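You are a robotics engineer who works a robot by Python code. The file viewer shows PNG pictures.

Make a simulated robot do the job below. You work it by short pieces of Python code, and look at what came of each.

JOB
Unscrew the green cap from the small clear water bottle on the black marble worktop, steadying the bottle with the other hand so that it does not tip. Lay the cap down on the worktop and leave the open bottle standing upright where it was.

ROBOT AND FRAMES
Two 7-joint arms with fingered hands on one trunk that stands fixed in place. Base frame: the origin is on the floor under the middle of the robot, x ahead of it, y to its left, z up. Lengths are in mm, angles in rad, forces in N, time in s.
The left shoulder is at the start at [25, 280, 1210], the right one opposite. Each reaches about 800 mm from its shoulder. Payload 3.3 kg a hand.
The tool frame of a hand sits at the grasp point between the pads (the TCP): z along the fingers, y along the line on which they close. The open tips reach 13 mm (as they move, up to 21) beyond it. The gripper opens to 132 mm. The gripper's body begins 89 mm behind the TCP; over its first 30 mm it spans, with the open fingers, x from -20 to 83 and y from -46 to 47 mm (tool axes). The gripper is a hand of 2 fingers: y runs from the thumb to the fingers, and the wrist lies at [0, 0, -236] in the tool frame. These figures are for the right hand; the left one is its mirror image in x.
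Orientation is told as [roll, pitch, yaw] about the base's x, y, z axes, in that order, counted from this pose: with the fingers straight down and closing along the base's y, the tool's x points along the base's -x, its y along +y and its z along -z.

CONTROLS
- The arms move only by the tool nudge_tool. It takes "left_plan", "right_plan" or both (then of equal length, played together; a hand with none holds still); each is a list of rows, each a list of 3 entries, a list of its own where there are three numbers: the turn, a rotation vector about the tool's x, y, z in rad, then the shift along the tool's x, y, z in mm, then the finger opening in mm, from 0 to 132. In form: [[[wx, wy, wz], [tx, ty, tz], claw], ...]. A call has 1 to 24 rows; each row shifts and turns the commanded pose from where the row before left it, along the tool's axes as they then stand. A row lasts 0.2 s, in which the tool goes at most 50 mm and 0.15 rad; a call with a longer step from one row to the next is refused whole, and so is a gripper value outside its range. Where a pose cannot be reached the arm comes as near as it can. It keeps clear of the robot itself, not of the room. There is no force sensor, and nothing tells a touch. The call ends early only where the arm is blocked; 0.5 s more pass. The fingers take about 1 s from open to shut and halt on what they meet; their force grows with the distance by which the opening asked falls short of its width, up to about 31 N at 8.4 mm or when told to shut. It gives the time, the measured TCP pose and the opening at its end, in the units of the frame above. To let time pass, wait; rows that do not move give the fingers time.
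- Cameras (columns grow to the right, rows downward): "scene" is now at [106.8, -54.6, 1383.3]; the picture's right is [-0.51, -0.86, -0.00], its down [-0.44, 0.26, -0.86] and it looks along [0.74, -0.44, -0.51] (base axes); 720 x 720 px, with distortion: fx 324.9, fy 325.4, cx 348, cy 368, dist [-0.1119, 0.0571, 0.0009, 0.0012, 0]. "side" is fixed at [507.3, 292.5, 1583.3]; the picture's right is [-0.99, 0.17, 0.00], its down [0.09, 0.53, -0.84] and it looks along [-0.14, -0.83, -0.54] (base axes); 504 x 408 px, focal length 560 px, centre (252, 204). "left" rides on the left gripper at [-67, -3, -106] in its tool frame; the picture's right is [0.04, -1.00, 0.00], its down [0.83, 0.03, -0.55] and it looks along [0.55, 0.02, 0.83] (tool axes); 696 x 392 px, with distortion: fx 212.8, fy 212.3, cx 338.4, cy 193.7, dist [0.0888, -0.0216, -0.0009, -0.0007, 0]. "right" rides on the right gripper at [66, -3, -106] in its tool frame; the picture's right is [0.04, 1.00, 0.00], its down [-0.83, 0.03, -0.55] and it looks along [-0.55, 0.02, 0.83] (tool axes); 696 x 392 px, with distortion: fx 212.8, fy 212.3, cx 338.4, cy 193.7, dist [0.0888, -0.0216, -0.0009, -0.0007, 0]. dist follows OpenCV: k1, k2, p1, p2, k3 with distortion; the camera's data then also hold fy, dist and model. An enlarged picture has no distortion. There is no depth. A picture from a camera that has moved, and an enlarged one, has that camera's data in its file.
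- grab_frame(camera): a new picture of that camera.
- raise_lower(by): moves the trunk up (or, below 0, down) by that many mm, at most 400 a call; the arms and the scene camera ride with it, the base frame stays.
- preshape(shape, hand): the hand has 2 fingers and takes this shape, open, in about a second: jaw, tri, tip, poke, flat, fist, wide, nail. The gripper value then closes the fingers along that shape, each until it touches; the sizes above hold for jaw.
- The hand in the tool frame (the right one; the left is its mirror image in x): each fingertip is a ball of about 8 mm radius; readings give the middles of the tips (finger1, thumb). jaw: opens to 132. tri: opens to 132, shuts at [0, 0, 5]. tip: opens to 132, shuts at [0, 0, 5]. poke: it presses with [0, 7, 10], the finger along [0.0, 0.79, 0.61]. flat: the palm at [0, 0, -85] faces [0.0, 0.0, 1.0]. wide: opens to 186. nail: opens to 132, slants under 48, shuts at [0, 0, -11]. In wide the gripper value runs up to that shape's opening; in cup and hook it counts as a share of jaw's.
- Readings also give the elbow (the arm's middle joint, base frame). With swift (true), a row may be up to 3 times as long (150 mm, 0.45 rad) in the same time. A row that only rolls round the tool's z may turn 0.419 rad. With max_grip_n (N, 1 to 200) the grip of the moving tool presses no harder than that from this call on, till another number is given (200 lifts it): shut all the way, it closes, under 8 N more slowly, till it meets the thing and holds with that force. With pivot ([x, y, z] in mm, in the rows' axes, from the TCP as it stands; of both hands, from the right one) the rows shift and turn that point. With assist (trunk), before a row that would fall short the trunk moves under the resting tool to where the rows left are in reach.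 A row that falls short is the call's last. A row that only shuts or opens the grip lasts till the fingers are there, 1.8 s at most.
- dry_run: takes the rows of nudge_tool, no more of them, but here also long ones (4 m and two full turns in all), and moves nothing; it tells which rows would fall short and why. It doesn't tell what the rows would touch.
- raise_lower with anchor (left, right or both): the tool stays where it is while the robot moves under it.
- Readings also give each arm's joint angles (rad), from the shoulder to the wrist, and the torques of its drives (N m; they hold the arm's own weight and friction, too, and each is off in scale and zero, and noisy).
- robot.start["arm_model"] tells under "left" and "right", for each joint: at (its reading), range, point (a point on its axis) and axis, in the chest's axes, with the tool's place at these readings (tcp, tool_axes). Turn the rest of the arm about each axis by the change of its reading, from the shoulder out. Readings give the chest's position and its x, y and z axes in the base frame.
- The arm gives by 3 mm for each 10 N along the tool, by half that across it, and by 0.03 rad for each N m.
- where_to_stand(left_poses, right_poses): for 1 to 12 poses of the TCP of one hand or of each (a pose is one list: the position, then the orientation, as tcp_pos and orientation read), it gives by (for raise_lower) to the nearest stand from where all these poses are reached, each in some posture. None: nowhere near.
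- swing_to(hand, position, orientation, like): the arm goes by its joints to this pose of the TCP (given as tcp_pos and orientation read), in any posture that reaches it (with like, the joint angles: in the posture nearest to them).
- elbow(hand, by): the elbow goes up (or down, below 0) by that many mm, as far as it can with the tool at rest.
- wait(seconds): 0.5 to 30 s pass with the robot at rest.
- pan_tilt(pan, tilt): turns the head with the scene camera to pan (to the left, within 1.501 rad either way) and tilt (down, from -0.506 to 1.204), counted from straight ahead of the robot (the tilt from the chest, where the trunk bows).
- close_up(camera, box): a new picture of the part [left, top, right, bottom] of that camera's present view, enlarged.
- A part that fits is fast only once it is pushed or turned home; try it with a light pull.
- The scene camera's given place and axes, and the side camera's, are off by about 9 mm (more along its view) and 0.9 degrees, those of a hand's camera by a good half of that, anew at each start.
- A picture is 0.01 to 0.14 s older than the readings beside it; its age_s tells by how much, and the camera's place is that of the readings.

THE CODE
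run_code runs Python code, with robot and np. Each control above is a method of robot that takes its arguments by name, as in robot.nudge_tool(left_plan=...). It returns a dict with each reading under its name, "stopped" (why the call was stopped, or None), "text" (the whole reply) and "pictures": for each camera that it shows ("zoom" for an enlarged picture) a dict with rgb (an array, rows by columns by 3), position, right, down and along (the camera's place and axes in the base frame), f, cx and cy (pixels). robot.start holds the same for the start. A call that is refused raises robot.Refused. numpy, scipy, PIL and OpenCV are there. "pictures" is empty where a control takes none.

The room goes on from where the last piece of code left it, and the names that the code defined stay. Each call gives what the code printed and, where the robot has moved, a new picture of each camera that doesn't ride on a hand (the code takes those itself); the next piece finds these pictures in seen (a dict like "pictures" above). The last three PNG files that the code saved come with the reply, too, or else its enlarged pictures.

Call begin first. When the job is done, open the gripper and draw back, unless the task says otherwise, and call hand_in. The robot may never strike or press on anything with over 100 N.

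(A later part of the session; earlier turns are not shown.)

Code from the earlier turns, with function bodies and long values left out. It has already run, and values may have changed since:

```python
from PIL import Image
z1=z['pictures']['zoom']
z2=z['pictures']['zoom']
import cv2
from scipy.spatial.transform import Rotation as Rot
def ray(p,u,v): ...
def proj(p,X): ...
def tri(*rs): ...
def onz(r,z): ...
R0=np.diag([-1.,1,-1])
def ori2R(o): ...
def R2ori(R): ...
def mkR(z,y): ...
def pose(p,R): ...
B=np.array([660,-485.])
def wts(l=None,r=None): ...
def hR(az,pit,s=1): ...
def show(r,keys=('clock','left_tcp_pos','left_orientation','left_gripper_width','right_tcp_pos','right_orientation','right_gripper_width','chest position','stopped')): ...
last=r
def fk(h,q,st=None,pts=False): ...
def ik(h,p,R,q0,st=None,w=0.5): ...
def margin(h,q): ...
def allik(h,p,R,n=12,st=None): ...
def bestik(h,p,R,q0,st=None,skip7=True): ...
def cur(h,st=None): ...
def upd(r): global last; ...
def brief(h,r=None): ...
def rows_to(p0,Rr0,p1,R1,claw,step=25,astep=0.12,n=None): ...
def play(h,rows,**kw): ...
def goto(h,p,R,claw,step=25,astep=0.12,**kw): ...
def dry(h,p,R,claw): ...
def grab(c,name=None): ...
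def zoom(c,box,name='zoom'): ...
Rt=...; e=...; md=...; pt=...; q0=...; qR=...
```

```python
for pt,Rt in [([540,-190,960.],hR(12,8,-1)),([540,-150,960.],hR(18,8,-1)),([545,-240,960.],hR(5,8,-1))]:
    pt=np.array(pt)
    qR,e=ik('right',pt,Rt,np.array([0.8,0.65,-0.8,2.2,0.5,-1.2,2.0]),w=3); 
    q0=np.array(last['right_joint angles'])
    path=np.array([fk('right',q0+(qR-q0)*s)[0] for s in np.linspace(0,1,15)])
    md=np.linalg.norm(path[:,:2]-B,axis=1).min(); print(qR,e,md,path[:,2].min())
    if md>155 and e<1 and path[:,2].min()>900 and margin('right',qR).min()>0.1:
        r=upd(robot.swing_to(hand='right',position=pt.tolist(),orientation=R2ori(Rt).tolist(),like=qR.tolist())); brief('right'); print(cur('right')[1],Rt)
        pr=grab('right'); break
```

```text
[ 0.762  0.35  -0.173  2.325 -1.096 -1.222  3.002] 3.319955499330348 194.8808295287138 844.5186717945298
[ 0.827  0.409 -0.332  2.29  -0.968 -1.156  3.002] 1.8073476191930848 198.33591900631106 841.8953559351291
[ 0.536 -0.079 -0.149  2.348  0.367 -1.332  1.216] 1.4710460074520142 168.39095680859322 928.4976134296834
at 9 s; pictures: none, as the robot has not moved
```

```python
r=upd(robot.raise_lower(by=150)); brief('right'); brief('left'); print(r['chest position'])
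pt=np.array([530,-370,1040.]); Rt=hR(-15,10,-1)
qR,e=ik('right',pt,Rt,np.array([0.4,0.65,-0.3,2.1,0.2,-0.9,2.0]),w=1)
q0=np.array(last['right_joint angles'])
path=np.array([fk('right',q0+(qR-q0)*s)[0] for s in np.linspace(0,1,12)])
print(qR,e); print(np.c_[path,np.linalg.norm(path[:,:2]-B,axis=1)].round())
```

```text
right t 11.2 pos [300.8, -402.1, 1135.9] ori [0.002, 0.0, 0.001] w 59.4 q [-0.072, 2.555, 0.428, 1.817, -1.429, 0.986, 0.607] elb [76.9, -432.2, 1404.3] stop None
left t 11.2 pos [360.8, 131.2, 1148.7] ori [-0.002, -0.002, 0.001] w 69.3 q [2.8, 0.031, -2.311, 1.536, -0.965, 1.208, -1.716] elb [154.9, 269.0, 1423.4] stop None
[9.3, -1.8, 1160.7]
[ 0.363  0.381 -0.38   2.24   0.945 -1.095  1.276] 0.045020717821663024
[[ 296. -399. 1139.  374.]
 [ 342. -418. 1111.  325.]
 [ 392. -417. 1091.  276.]
 [ 441. -404. 1088.  234.]
 [ 482. -389. 1101.  202.]
 [ 513. -381. 1128.  180.]
 [ 532. -386. 1156.  162.]
 [ 540. -403. 1174.  146.]
 [ 540. -424. 1170.  135.]
 [ 537. -434. 1141.  133.]
 [ 534. -420. 1093.  141.]
 [ 530. -370. 1040.  174.]]
at 11 s; pictures: scene, side
```

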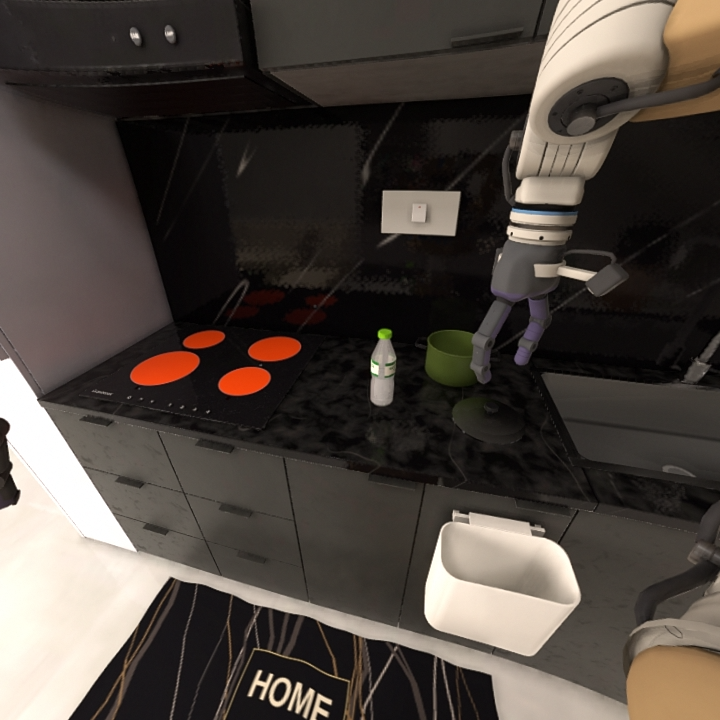

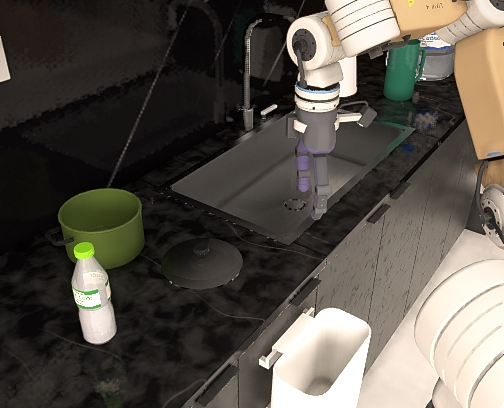

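```python
r=upd(robot.swing_to(hand='right',position=pt.tolist(),orientation=R2ori(Rt).tolist(),like=qR.tolist())); brief('right'); print(cur('right')[1],Rt)
pr=grab('right')
```

```text
right t 14.9 pos [530.3, -372.1, 1039.7] ori [-0.02, 1.394, 2.861] w 59.4 q [1.71, 0.974, -1.763, 2.25, -1.206, -1.412, -1.817] elb [213.8, -504.6, 1175.7] stop None
[[ 0.169 -0.258  0.951]
 [-0.049 -0.966 -0.253]
 [ 0.984 -0.004 -0.176]] [[ 0.168 -0.259  0.951]
 [-0.045 -0.966 -0.255]
 [ 0.985  0.    -0.174]]
at 15 s; pictures: scene, side, right.png
```

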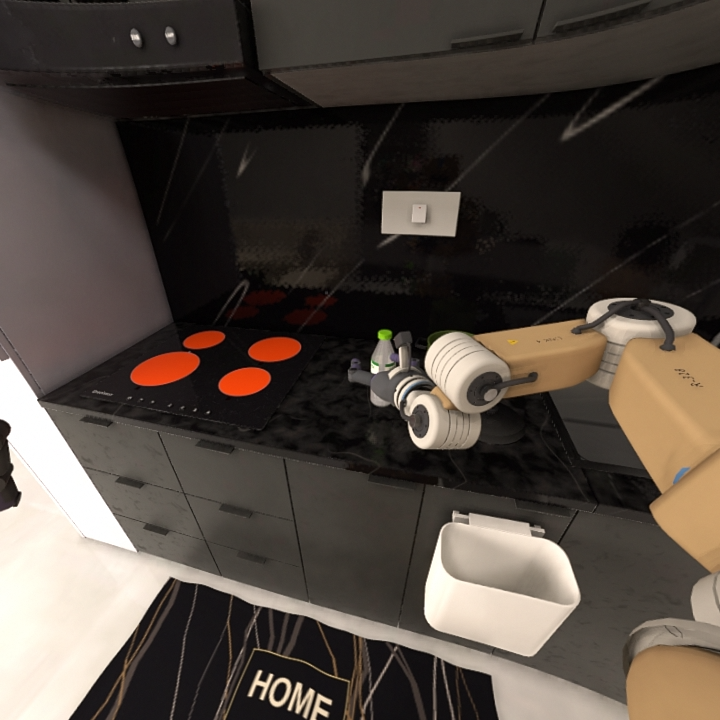

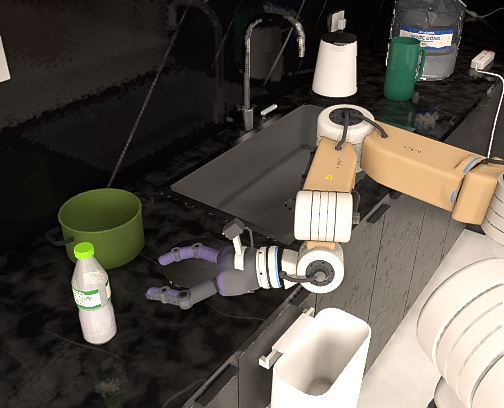

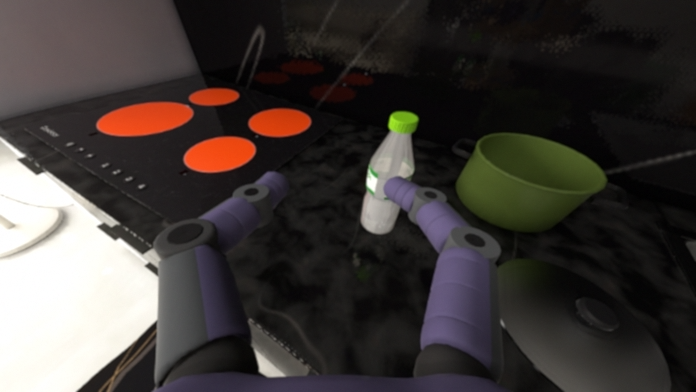

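```python
print(last['chest position'])
def track(h,wps,q,st=None,n=6,verbose=True):
    for (pa,Ra),(pb,Rb) in zip(wps[:-1],wps[1:]):
        rv=Rot.from_matrix(Ra.T@Rb).as_rotvec()
        for s in np.linspace(0,1,n+1)[1:]:
            p=np.array(pa)+(np.array(pb)-np.array(pa))*s; R=Ra@Rot.from_rotvec(rv*s).as_matrix()
            q,e=ik(h,p,R,q,st,w=1)
            if verbose: print(p.round(),q,'e %.1f m %.2f'%(e,margin(h,q).min()),fk(h,q,st,True)[2][3].round())
    return q
q=np.array(last['right_joint angles'])
q=track('right',[cur('right'),([500,-250,950],hR(10,8,-1)),([400,50,900],hR(45,8,-1))],q)
print('hold');a=allik('right',[400,50,900],hR(45,8,-1),n=14)
print('grasp');a=allik('right',[660,-485,915],hR(-22,10,-1),n=10)
```

```text
[10.3, -1.9, 1161.1]
[ 525. -352. 1025.] [ 1.98   0.694 -2.267  2.241 -1.42  -1.431 -1.186] e 0.1 m 0.05 [ 255. -449. 1231.]
[ 520. -331. 1010.] [ 1.953  0.615 -2.343  2.248 -1.45  -1.506 -1.065] e 0.0 m 0.02 [ 269. -431. 1228.]
[ 515. -311.  995.] [ 1.908  0.555 -2.39   2.243 -1.466 -1.587 -0.993] e 0.0 m 0.00 [ 280. -417. 1218.]
[ 510. -291.  980.] [ 1.865  0.492 -2.442  2.228 -1.466 -1.665 -0.936] e 0.0 m 0.00 [ 289. -401. 1208.]
[ 505. -270.  965.] [ 1.821  0.426 -2.492  2.202 -1.466 -1.74  -0.883] e 0.0 m 0.00 [ 298. -384. 1197.]
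[ 500. -250.  950.] [ 1.775  0.358 -2.542  2.166 -1.466 -1.809 -0.831] e 0.0 m 0.00 [ 306. -367. 1185.]
[ 483. -200.  942.] [ 1.72   0.304 -2.475  2.188 -1.429 -1.847 -0.939] e 0.0 m 0.04 [ 311. -350. 1171.]
[ 467. -150.  933.] [ 1.671  0.219 -2.43   2.182 -1.418 -1.87  -0.995] e 0.0 m 0.05 [ 316. -325. 1159.]
[ 450. -100.  925.] [ 1.632  0.107 -2.409  2.15  -1.431 -1.878 -1.001] e 0.0 m 0.04 [ 319. -292. 1148.]
[433. -50. 917.] [ 1.607 -0.033 -2.415  2.09  -1.465 -1.871 -0.951] e 0.0 m 0.00 [ 318. -251. 1140.]
[417.  -0. 908.] [ 1.617 -0.225 -2.484  2.007 -1.466 -1.832 -0.848] e 0.0 m 0.00 [ 308. -198. 1142.]
[400.  50. 900.] [ 1.615 -0.401 -2.543  1.925 -1.466 -1.795 -0.765] e 7.3 m 0.00 [ 289. -151. 1140.]
hold
[ 0.639  0.415 -1.571  1.987  0.619 -0.538  2.055] m 0.53 elbow [ 185. -371.  933.]
[-0.004  0.093 -0.674  2.005 -0.127 -0.476  1.662] m 0.49 elbow [  38. -289.  869.]
[-0.129 -0.101 -0.446  1.999 -0.37  -0.496  1.534] m 0.30 elbow [   5. -238.  873.]
[-0.163 -0.175 -0.371  1.996 -0.455 -0.508  1.489] m 0.23 elbow [  -3. -219.  877.]
grasp
[ 0.516  0.39  -0.196  1.292  0.299 -0.473  1.944] m 0.79 elbow [ 177. -385.  934.]
[ 0.508  0.264  0.002  1.297  0.229 -0.438  1.754] m 0.67 elbow [ 180. -356.  924.]
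[ 0.508  0.26   0.008  1.297  0.227 -0.437  1.748] m 0.66 elbow [ 181. -355.  924.]
[ 0.573 -0.007  0.433  1.305  0.051 -0.395  1.334] m 0.39 elbow [ 199. -290.  924.]
[ 1.067  0.85  -1.542  1.275  0.443 -0.766  3.002] m 0.00 elbow [ 211. -480. 1052.]
[ 1.298  0.845 -1.926  1.281  0.399 -0.838 -3.002] m 0.00 elbow [ 228. -480. 1087.]
[ 1.619 -0.135  2.566  1.275 -0.443 -0.766 -0.558] m 0.00 elbow [ 318. -256. 1141.]
at 15 s; pictures: none, as the robot has not moved
```

```python
goto('left',[340,300,1130],R0,70)
q0=np.array(last['right_joint angles'])
for pt,Rt,qq in [([420,-30,950.],hR(40,8,-1),[0.7,0.5,-1.5,2.1,0.6,-0.6,2.0]),([420,-30,950.],hR(40,8,-1),[0.1,0.2,-0.7,2.1,0,-0.6,1.7]),([470,-150,900.],hR(20,8,-1),[0.1,0.2,-0.7,2.1,0,-0.6,1.7])]:
    pt=np.array(pt); qR,e=ik('right',pt,Rt,np.array(qq),w=1); print(qR,e)
    path=np.array([fk('right',q0+(qR-q0)*s)[0] for s in np.linspace(0,1,10)])
    print(np.c_[path,np.linalg.norm(path[:,:2]-B,axis=1),path[:,0]-path[:,1]].round())
```

```text
left t 16.8 pos [339.8, 298.9, 1130.4] ori [0.001, 0.002, 0.0] w 69.6 q [2.875, 0.452, -2.429, 1.796, -1.29, 1.007, -2.157] elb [127.2, 393.1, 1410.1] stop None
[ 0.691  0.656 -1.485  2.238  0.59  -0.649  2.112] 0.002015331663445008
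[[ 528. -369. 1043.  176.  897.]
 [ 522. -320.  989.  216.  841.]
 [ 508. -266.  944.  267.  774.]
 [ 489. -210.  912.  324.  698.]
 [ 467. -155.  894.  382.  622.]
 [ 447. -106.  889.  435.  553.]
 [ 430.  -67.  897.  477.  497.]
 [ 420.  -39.  912.  506.  459.]
 [ 417.  -27.  932.  519.  443.]
 [ 420.  -30.  950.  514.  450.]]
[ 0.101  0.35  -0.639  2.245 -0.106 -0.628  1.944] 0.00427395515601626
[[ 528. -369. 1043.  176.  897.]
 [ 521. -302.  987.  230.  823.]
 [ 502. -231.  941.  299.  734.]
 [ 474. -162.  909.  373.  636.]
 [ 443.  -98.  894.  444.  541.]
 [ 416.  -45.  897.  503.  462.]
 [ 399.   -9.  911.  543.  408.]
 [ 395.    7.  931.  559.  388.]
 [ 404.    1.  947.  549.  404.]
 [ 420.  -30.  950.  514.  450.]]
[-0.074  0.344 -0.476  2.126  0.154 -0.469  1.777] 0.0018654849759704446
[[ 528. -369. 1043.  176.  897.]
 [ 523. -299.  983.  231.  822.]
 [ 505. -224.  935.  303.  729.]
 [ 480. -152.  905.  379.  632.]
 [ 456.  -90.  896.  445.  545.]
 [ 440.  -46.  904.  491.  486.]
 [ 438.  -27.  919.  509.  465.]
 [ 449.  -38.  929.  494.  487.]
 [ 464.  -80.  925.  450.  544.]
 [ 470. -150.  900.  385.  620.]]
at 17 s; pictures: scene, side
```

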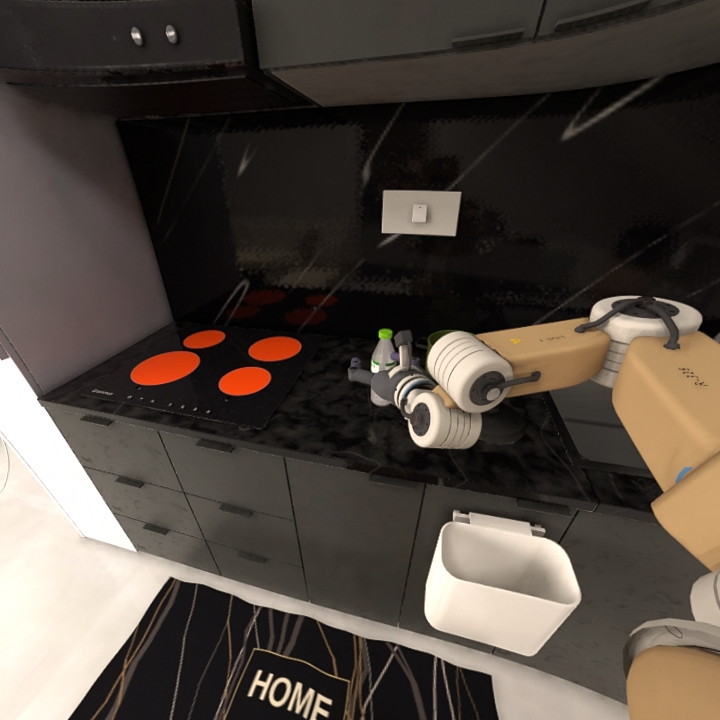

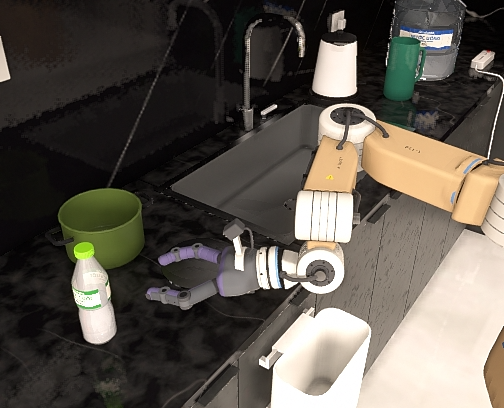

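```python
pt=np.array([420,0,880.]); Rt=hR(40,5,-1)
qR,e=ik('right',pt,Rt,np.array([0.3,0.4,-1.0,2.1,0.3,-0.5,1.8]),w=1); print(qR,e)
path=np.array([fk('right',q0+(qR-q0)*s)[0] for s in np.linspace(0,1,10)])
print(np.c_[path,path[:,0]-path[:,1]].round())
r=upd(robot.swing_to(hand='right',position=pt.tolist(),orientation=R2ori(Rt).tolist(),like=qR.tolist())); brief('right')
```

```text
[ 0.207  0.409 -1.034  1.957  0.309 -0.311  1.874] 0.002093968219561416
[[ 528. -369. 1043.  897.]
 [ 523. -310.  972.  833.]
 [ 505. -243.  912.  748.]
 [ 478. -172.  869.  651.]
 [ 449. -104.  846.  553.]
 [ 423.  -45.  841.  468.]
 [ 406.   -1.  850.  408.]
 [ 402.   22.  866.  380.]
 [ 409.   23.  878.  386.]
 [ 420.    0.  880.  420.]]
right t 21.2 pos [419.8, -0.4, 880.3] ori [-0.036, 1.486, -2.479] w 59.4 q [0.166, 0.387, -0.981, 1.969, 0.269, -0.312, 1.847] elb [78.1, -367.8, 885.5] stop None
at 21 s; pictures: scene, side
```

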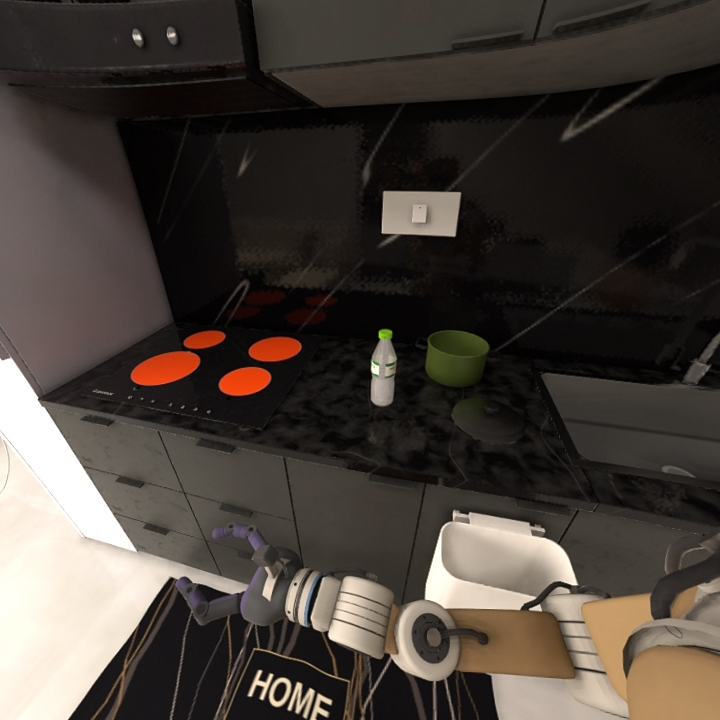

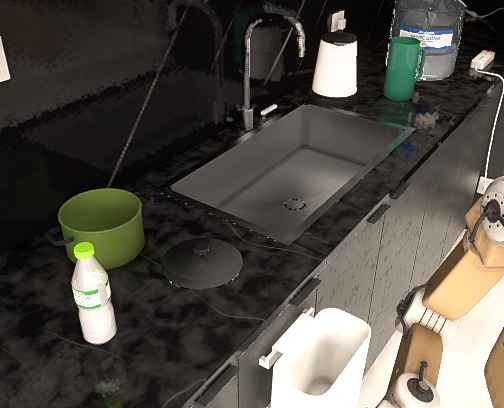

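```python
print(last['right_fingertips'])
zf=zoom('scene',[160,500,320,660],'zf')
p,R=cur('right')
im=zf['rgb'].copy()
for zz in range(-100,21,20):
    for yy in range(-60,61,20):
        u,v=proj(zf,p+R@np.array([0,yy,zz])); cv2.circle(im,(int(u),int(v)),3,(255,0,0) if (zz==0 or yy==0) else (0,255,255),-1)
Image.fromarray(im).save('zf.png')
q=track('right',[cur('right'),([480,-170,950],hR(12,5,-1)),([540,-400,950],hR(-25,5,-1)),([660,-485,915],hR(-30,5,-1))],np.array(last['right_joint angles']),n=4)
```

```text
[[0.7, 37.2, 5.7], [-0.2, -39.0, 4.3]]
[435. -43. 898.] [ 0.13   0.428 -0.922  2.048  0.348 -0.374  1.824] e 0.0 m 0.47 [  70. -378.  891.]
[450. -85. 915.] [ 0.101  0.445 -0.864  2.122  0.434 -0.448  1.777] e 0.0 m 0.39 [  63. -383.  892.]
[ 465. -128.  933.] [ 0.086  0.447 -0.803  2.179  0.52  -0.522  1.723] e 0.0 m 0.33 [  61. -385.  892.]
[ 480. -170.  950.] [ 0.088  0.434 -0.738  2.218  0.604 -0.596  1.659] e 0.0 m 0.30 [  63. -383.  891.]
[ 495. -228.  950.] [ 0.075  0.422 -0.664  2.195  0.708 -0.604  1.606] e 0.0 m 0.32 [  60. -381.  890.]
[ 510. -285.  950.] [ 0.092  0.402 -0.59   2.142  0.799 -0.612  1.568] e 0.0 m 0.37 [  66. -377.  890.]
[ 525. -342.  950.] [ 0.137  0.38  -0.517  2.056  0.878 -0.62   1.543] e 0.0 m 0.46 [  80. -372.  890.]
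[ 540. -400.  950.] [ 0.21   0.358 -0.449  1.931  0.942 -0.62   1.532] e 0.0 m 0.52 [ 101. -368.  894.]
[ 570. -421.  941.] [ 0.282  0.367 -0.412  1.768  0.838 -0.595  1.659] e 0.0 m 0.63 [ 120. -372.  901.]
[ 600. -442.  932.] [ 0.364  0.362 -0.38   1.59   0.743 -0.546  1.763] e 0.0 m 0.72 [ 141. -371.  909.]
[ 630. -464.  924.] [ 0.461  0.346 -0.355  1.388  0.661 -0.475  1.846] e 0.0 m 0.75 [ 166. -367.  920.]
[ 660. -485.  915.] [ 0.579  0.319 -0.336  1.146  0.593 -0.375  1.916] e 0.0 m 0.72 [ 195. -360.  937.]
at 21 s; pictures: zf.png
```

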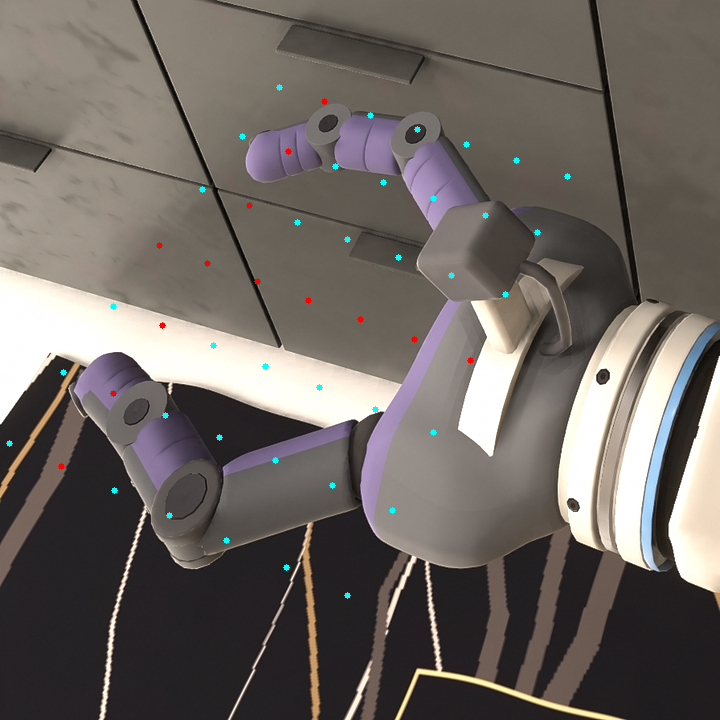

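```python
pr0=pr
goto('right',[480,-170,950],hR(12,5,-1),110)
goto('right',[530,-410,950],hR(-30,5,-1),110)
pr1=grab('right')
u,v=proj(pr1,[660,-483,920]); print(u,v)
zr1=zoom('right',[u-160,v-130,u+160,v+100],'zr1')
```

```text
right t 23.3 pos [480.2, -169.9, 951.2] ori [0.011, 1.48, -2.915] w 107.5 q [0.086, 0.424, -0.74, 2.238, 0.614, -0.614, 1.628] elb [61.1, -383.2, 888.9] stop None
right t 25.8 pos [528.3, -409.4, 949.3] ori [-0.04, 1.487, 2.575] w 107.5 q [0.209, 0.264, -0.433, 1.953, 1.065, -0.572, 1.372] elb [103.0, -345.8, 883.9] stop None
335.5627736077179 132.32662109390114
at 26 s; pictures: scene, side, right.png, zr1.png
```

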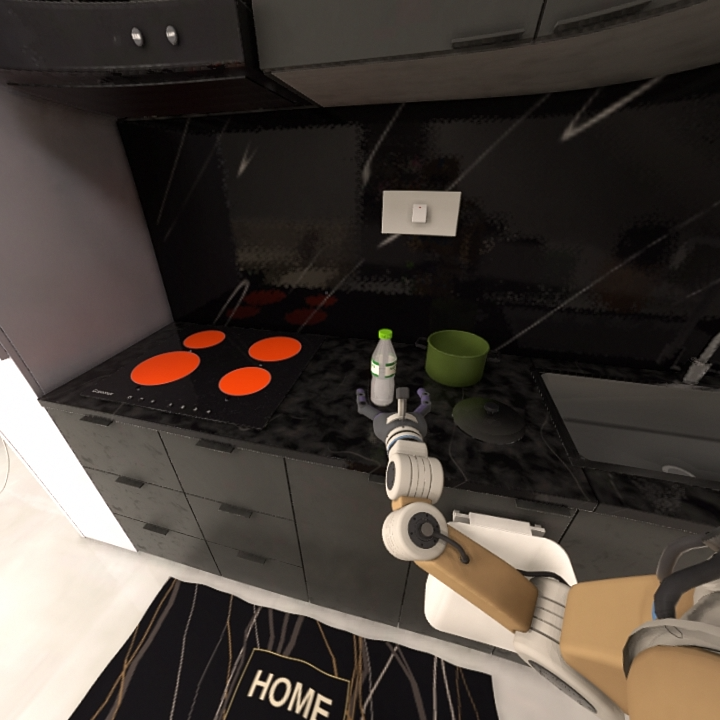

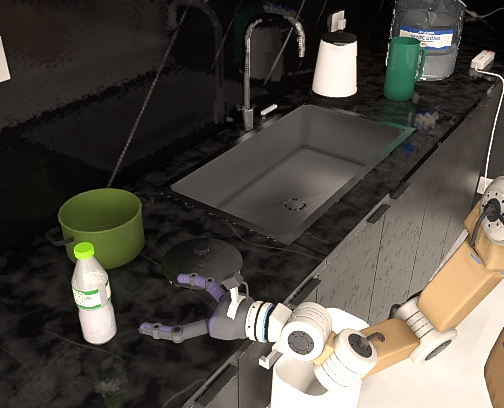

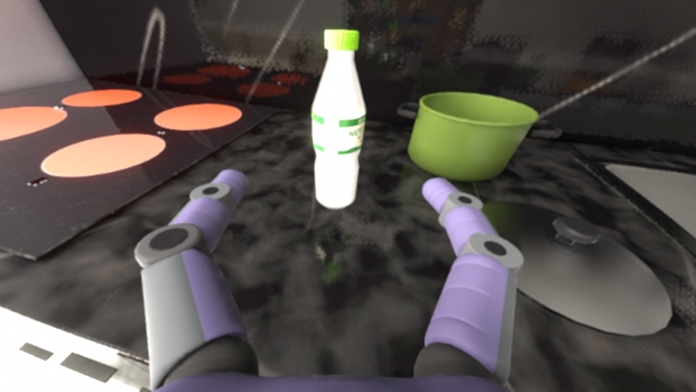

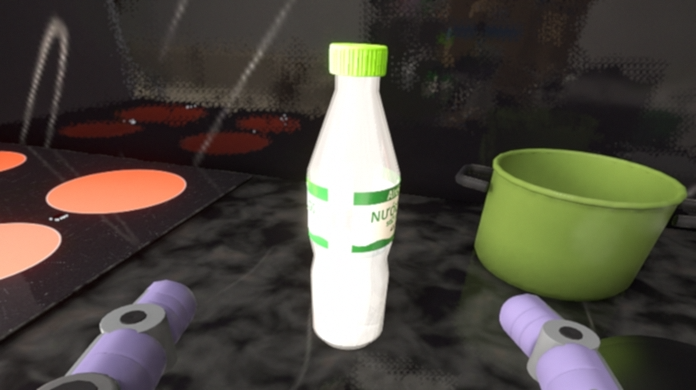

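```python
rs=[ray(zr1,358.5,45),ray(pr0,404,116),ray(z2,214,59),ray(z1,373,181)]
print(tri(*rs)); print(tri(rs[0],rs[2])); print(tri(rs[0],rs[1]))
Bc=tri(*rs)[0]
def onplane(p,u,v,P0):
    o,d=ray(p,u,v); n=np.array([P0[0]-o[0],P0[1]-o[1],0]); n/=np.linalg.norm(n)
    return o+d*((P0-o)@n)/(d@n)
for n,(a,b) in dict(captop=((330,45),(387,46)),capbot=((329,72),(386,74)),shoulder=((307,170),(400,172)),labelbot=((308,232),(394,235)),waist=((313,254),(387,256)),below=((311,275),(388,277)),base=((313,328),(383,330))).items():
    A=onplane(zr1,*a,Bc);Bq=onplane(zr1,*b,Bc); print(n,(A+Bq)/2,np.linalg.norm(A-Bq).round(1))
# hand-camera check on own fingertips
p,R=cur('right')
for t in last['right_fingertips']: print(proj(zr1,p+R@np.array(t)))
```

```text
(array([ 660.713, -485.857, 1016.239]), [1.8, 1.9, 4.1, 2.2])
(array([ 660.899, -488.818, 1016.367]), [2.3, 2.3])
(array([ 661.26 , -485.97 , 1014.609]), [1.1, 1.1])
captop [ 660.255 -486.632 1014.511] 31.0
capbot [ 660.242 -486.653 1001.979] 32.2
shoulder [ 660.359 -486.457  948.31 ] 60.8
labelbot [ 660.419 -486.355  904.28 ] 62.5
waist [ 660.515 -486.192  886.767] 55.9
below [ 660.413 -486.365  868.274] 60.5
base [ 660.219 -486.693  814.163] 61.3
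[533.539 307.981]
[166.175 295.148]
at 26 s; pictures: none, as the robot has not moved
```

```python
Rg=hR(-30,5,-1); G=np.array([660.5,-486,920.])
goto('right',G-60*Rg[:,2],Rg,110,step=15)
pr2=grab('right','r2')
goto('right',G-2*Rg[:,2],Rg,110,step=12)
pr3=grab('right','r3')
zs=zoom('side',[30,225,210,370],'zs')
```

```text
right t 28.3 pos [608.1, -457.3, 925.8] ori [0.068, 1.488, 2.68] w 107.5 q [0.398, 0.319, -0.354, 1.518, 0.766, -0.51, 1.728] elb [151.6, -360.7, 906.6] stop None
right t 29.8 pos [659.3, -483.7, 919.8] ori [-0.026, 1.481, 2.596] w 107.5 q [0.557, 0.305, -0.297, 1.22, 0.592, -0.405, 1.857] elb [191.3, -362.3, 934.2] stop None
at 30 s; pictures: scene, side, r2.png, r3.png, zs.png
```

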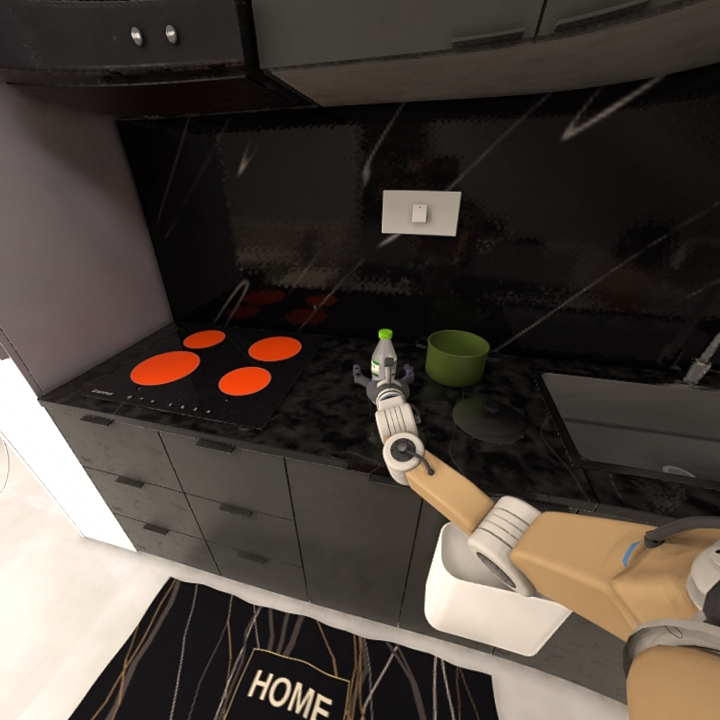

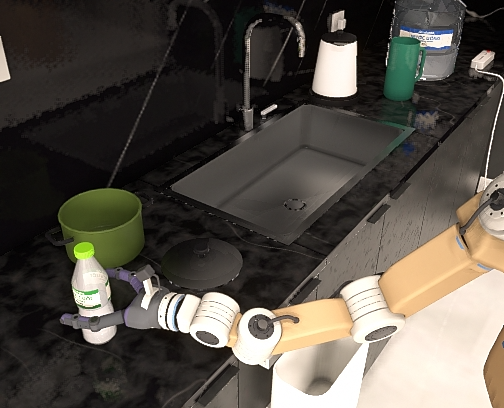

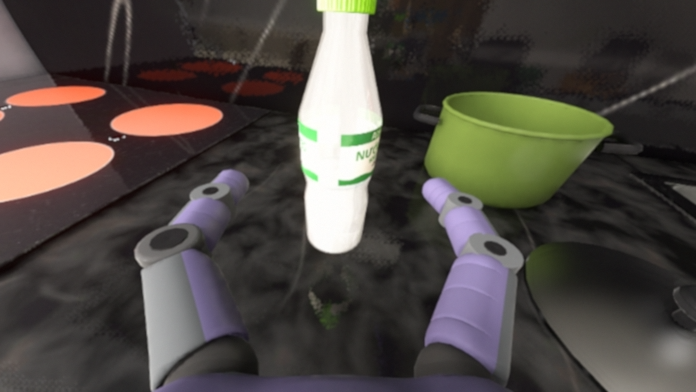

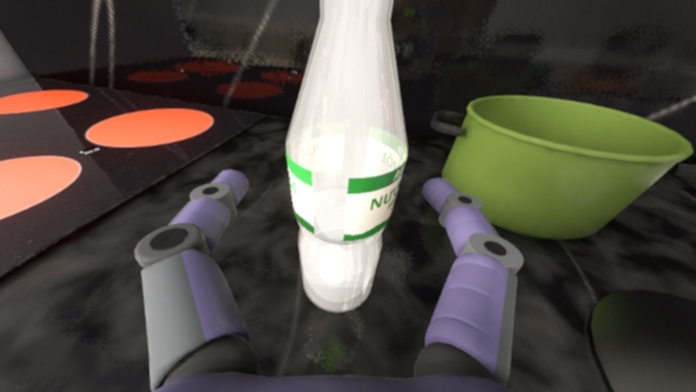

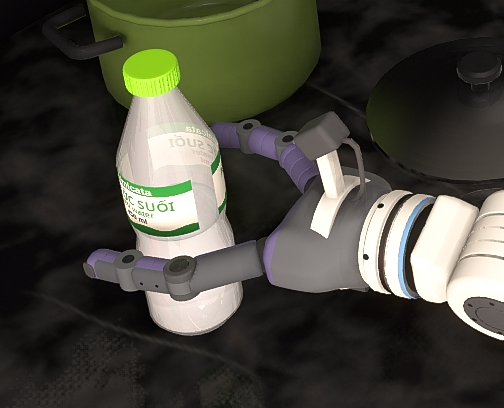

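```python
zr3=zoom('right',[198,80,478,240],'zr3')
p,R=cur('right')
def circ(p_,c,r,im,col=(255,0,0),ax=None):
    for a in np.linspace(0,2*np.pi,60):
        u,v=proj(p_,np.array(c)+r*np.array([np.cos(a),np.sin(a),0])); cv2.circle(im,(int(round(u)),int(round(v))),1,col,-1)
im=zr3['rgb'].copy()
circ(zr3,[660.5,-486,940],31,im); circ(zr3,[660.5,-486,905],31,im)
for t in last['right_fingertips']:
    u,v=proj(zr3,p+R@np.array(t)); d=(p+R@np.array(t)-zr3['position'])@zr3['along']; cv2.circle(im,(int(u),int(v)),int(8*zr3['f']/d),(0,255,255),1)
Image.fromarray(im).save('zr3.png'); print(last['right_fingertips'])
im=zs['rgb'].copy()
for t in last['right_fingertips']:
    u,v=proj(zs,p+R@np.array(t)); cv2.circle(im,(int(u),int(v)),3,(0,255,255),-1)
circ(zs,[660.5,-486,1015],16,im);circ(zs,[660.5,-486,815],30,im)
Image.fromarray(im).save('zs.png')
```

```text
[[0.0, 63.3, 5.3], [0.1, -63.6, 5.3]]
at 30 s; pictures: zr3.png, zs.png
```

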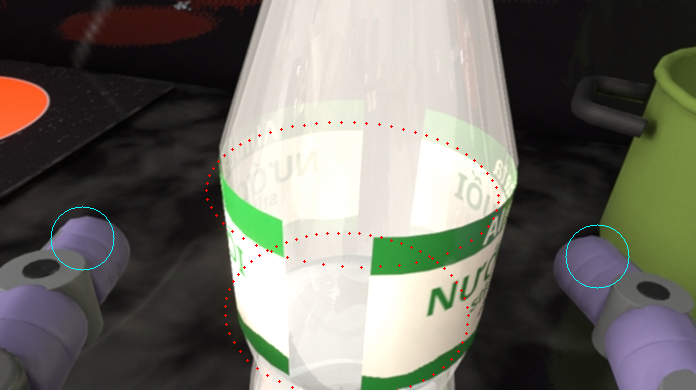

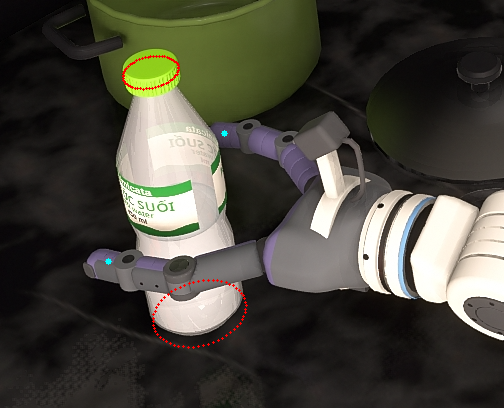

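```python
upd(robot.nudge_tool(right_plan=[[[0,0,0],[0,4,0],110],[[0,0,0],[0,0,0],76]])); brief('right')
zr4=zoom('right',[198,80,478,240],'zr4')
print(last['right_fingertips'])
```

```text
right t 31.5 pos [658.1, -486.8, 921.5] ori [-0.024, 1.481, 2.595] w 77.0 q [0.552, 0.314, -0.29, 1.227, 0.583, -0.408, 1.861] elb [188.5, -360.5, 928.4] stop None
[[-0.2, 46.7, 5.5], [-0.3, -46.2, 4.9]]
at 32 s; pictures: scene, side, zr4.png
```

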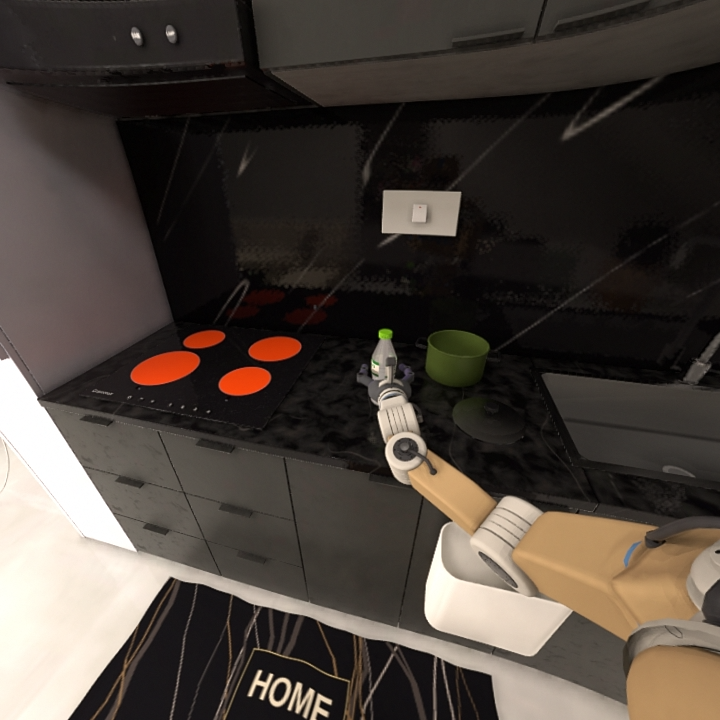

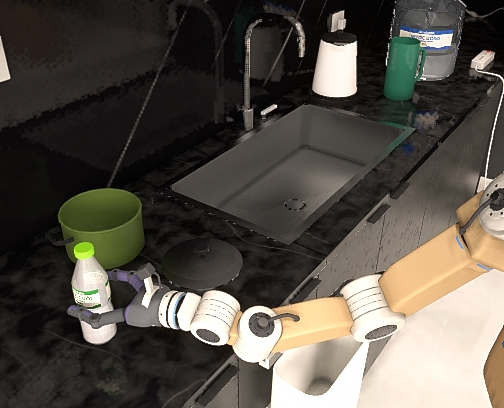

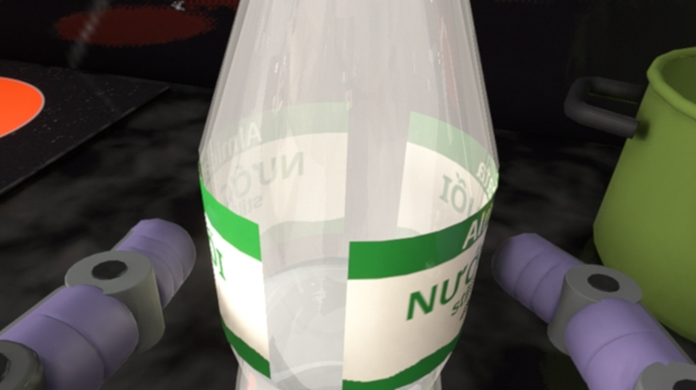

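```python
Z=[0,0,0]
upd(robot.nudge_tool(right_plan=[[Z,Z,0]],max_grip_n=6)); brief('right')
upd(robot.nudge_tool(right_plan=[[Z,Z,0],[Z,Z,0]],max_grip_n=200)); brief('right'); print(last['right_fingertips'])
Gp,GR=cur('right'); Gq=last['right_joint angles']; Gst=last
za=zoom('side',[35,230,155,350],'za')
goto('right',Gp+[0,0,25],GR,0,step=6)
zb=zoom('side',[35,215,155,335],'zb')
pr4=grab('right')
```

```text
right t 33.3 pos [658.2, -486.7, 921.5] ori [-0.024, 1.479, 2.597] w 51.2 q [0.553, 0.314, -0.29, 1.227, 0.583, -0.408, 1.861] elb [188.5, -360.5, 928.4] stop None
right t 34.1 pos [658.3, -486.8, 921.5] ori [-0.026, 1.478, 2.595] w 49.5 q [0.553, 0.314, -0.29, 1.227, 0.583, -0.408, 1.861] elb [188.5, -360.5, 928.4] stop None
[[0.3, 32.5, 4.9], [0.6, -32.5, 3.8]]
right t 35.4 pos [656.6, -488.2, 945.5] ori [-0.024, 1.481, 2.596] w 49.5 q [0.565, 0.346, -0.305, 1.306, 0.592, -0.494, 1.843] elb [192.8, -369.3, 937.2] stop None
at 35 s; pictures: scene, side, za.png, zb.png, right.png
```

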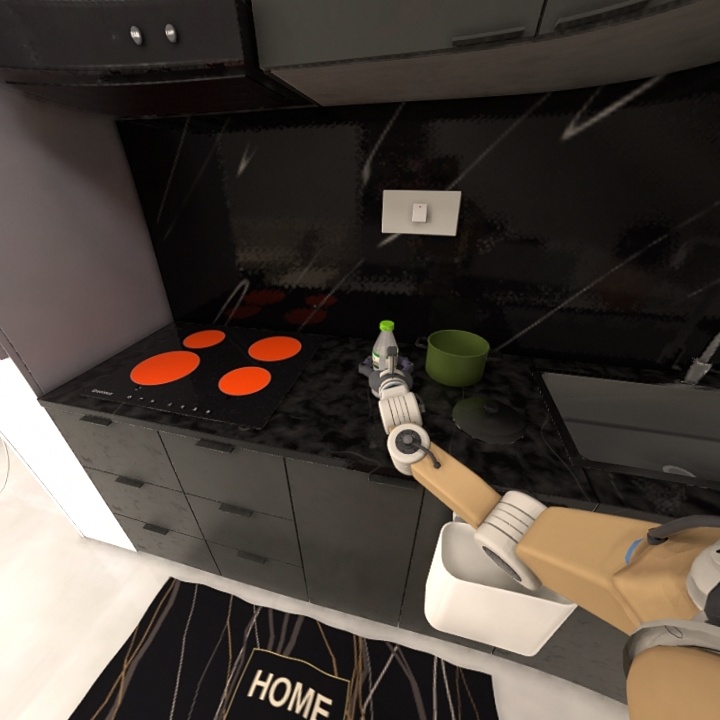

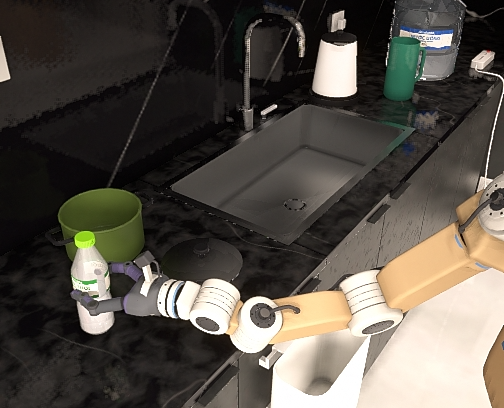

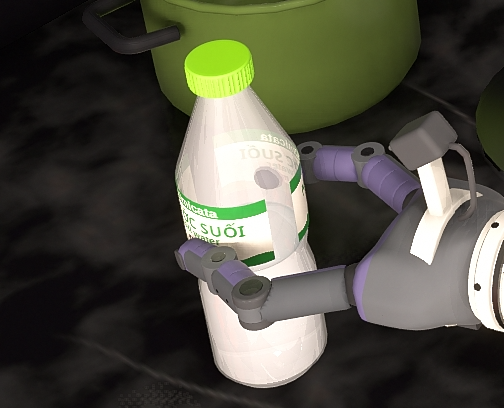

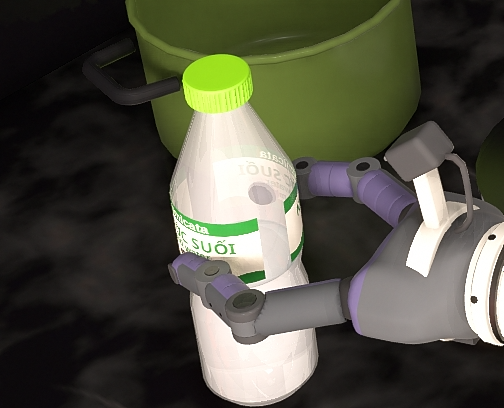

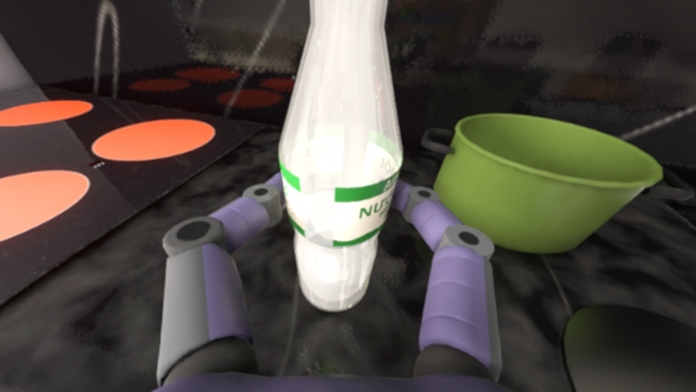

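```python
def Rz(d): return Rot.from_euler('z',np.radians(d)).as_matrix()
goto('right',[550,-400,955],Rz(5)@GR,0,step=15,astep=0.06)
print(last['right_gripper_width'])
goto('right',[480,-170,945],Rz(42)@GR,0,step=18,astep=0.06)
goto('right',[395,60,905],Rz(75)@GR,0,step=18,astep=0.06)
upd(robot.pan_tilt(pan=0.15,tilt=0.85))
pr5=grab('right')
```

```text
right t 37.9 pos [550.6, -399.1, 953.9] ori [-0.007, 1.477, 2.7] w 49.5 q [0.237, 0.318, -0.419, 1.929, 0.922, -0.637, 1.487] elb [109.8, -361.9, 891.3] stop None
49.5
right t 41.3 pos [479.4, -170.4, 946.1] ori [-0.07, 1.475, -2.993] w 49.5 q [0.07, 0.415, -0.717, 2.232, 0.583, -0.604, 1.644] elb [58.9, -379.5, 886.0] stop None
right t 45.1 pos [396.6, 59.8, 905.1] ori [-0.008, 1.477, -2.363] w 49.5 q [0.192, 0.257, -1.016, 1.993, 0.213, -0.428, 1.773] elb [86.4, -329.7, 878.6] stop None
at 47 s; pictures: scene, side, right.png
```

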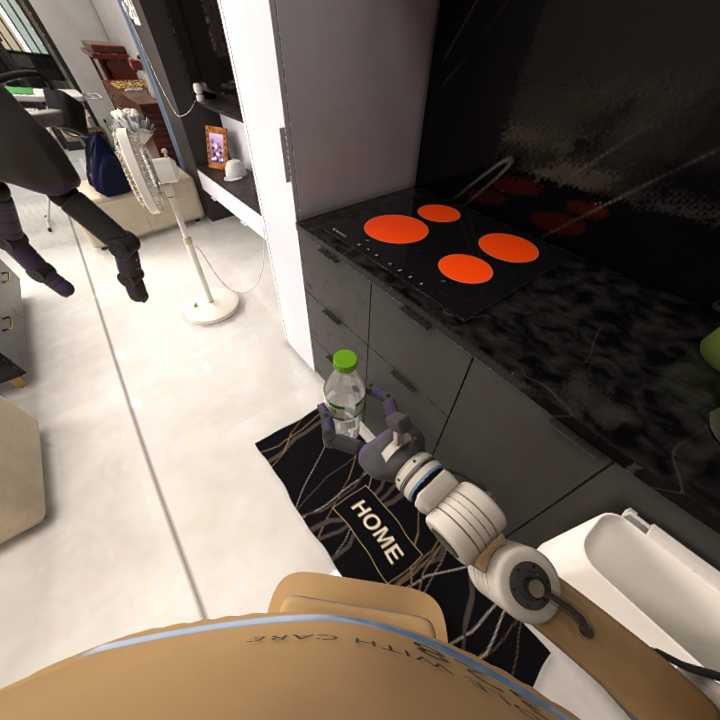

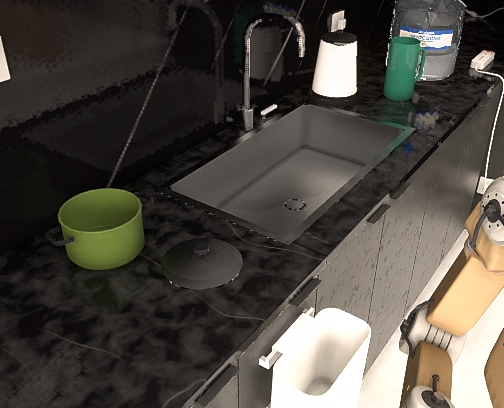

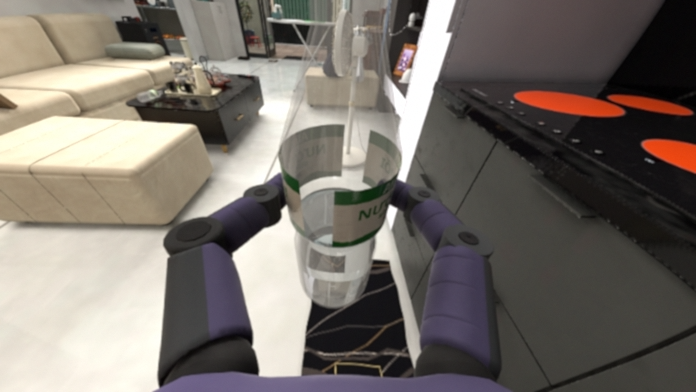

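```python
def Rd(yaw): return ori2R([0,0,yaw])
goto('left',[396,60,1090],Rd(0),64,step=30)
goto('left',[396,60,1040],Rd(0),64,step=20)
def capzoom(name,c=[396,60,998]):
    p=grab('left','left'); u,v=proj(p,c)
    return zoom('left',[u-100,v-56,u+100,v+56],name)
views=[]
views.append((capzoom('c0'),last))
zsn=zoom('scene',[270,280,430,440],'zsn')
```

```text
left t 48.8 pos [395.4, 57.0, 1092.7] ori [0.004, -0.002, -0.006] w 63.2 q [2.534, -0.173, -2.171, 1.265, -1.136, 1.086, -1.756] elb [210.2, 204.7, 1374.6] stop None
left t 49.9 pos [395.2, 59.0, 1038.3] ori [-0.004, 0.0, 0.002] w 63.2 q [2.405, -0.096, -2.091, 1.405, -1.103, 0.878, -1.639] elb [239.1, 228.9, 1356.1] stop None
at 50 s; pictures: scene, side, left.png, c0.png, zsn.png
```

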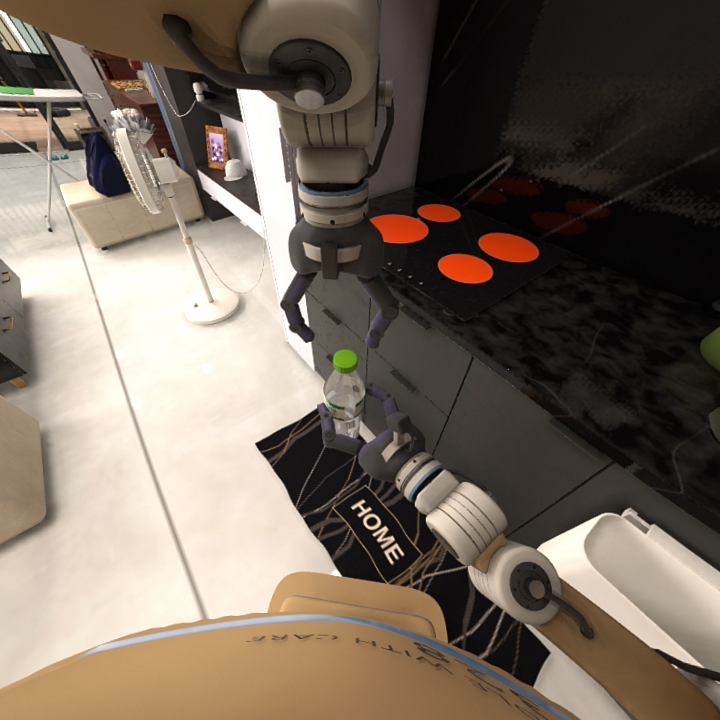

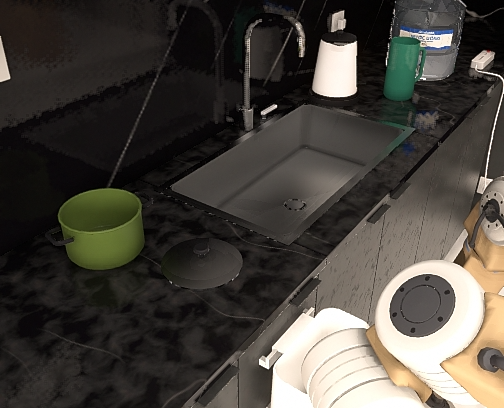

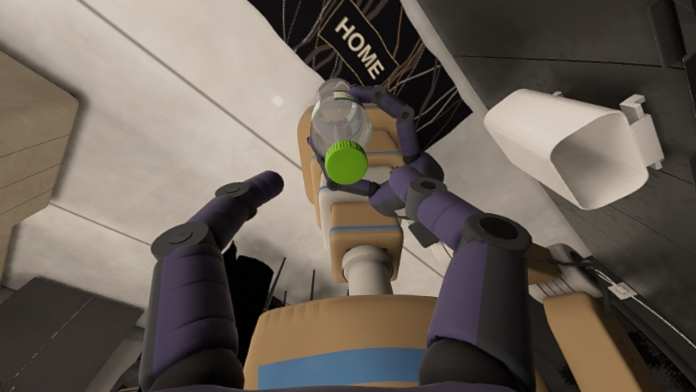

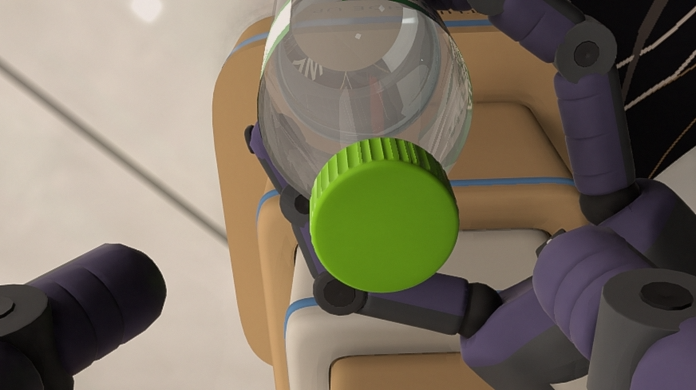

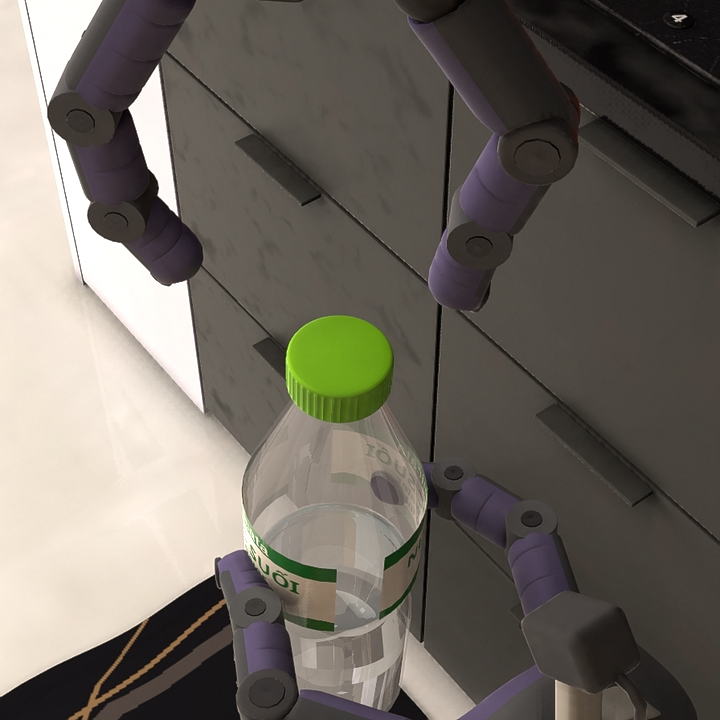

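```python
def roll(h,a,claw,step=0.26,dz=0,**kw):
    n=int(np.ceil(abs(a)/step))
    r=play(h,[[[0,0,a/n],[0,0,dz/n],claw]]*n,**kw); brief(h); return r
roll('left',-np.pi/2,64); views.append((capzoom('c1'),last))
roll('left',-np.pi/2,64); views.append((capzoom('c2'),last))
roll('left',-1.0,64); views.append((capzoom('c3'),last))
```

```text
left t 52.2 pos [395.0, 60.1, 1040.5] ori [0.0, 0.005, 1.573] w 63.2 q [2.354, -0.086, -2.0, 1.361, -1.248, 0.827, -0.148] elb [250.2, 229.7, 1347.2] stop None
left t 54.0 pos [394.8, 60.2, 1040.0] ori [0.001, 0.0, -3.139] w 63.2 q [2.347, -0.087, -1.997, 1.363, -1.253, 0.819, 1.424] elb [248.7, 229.4, 1347.8] stop None
left t 55.3 pos [394.5, 59.7, 1040.5] ori [0.001, -0.004, -2.137] w 63.2 q [2.351, -0.086, -1.998, 1.363, -1.25, 0.824, 2.428] elb [249.0, 227.9, 1346.3] stop None
at 55 s; pictures: scene, side, c2.png, left.png, c3.png
```

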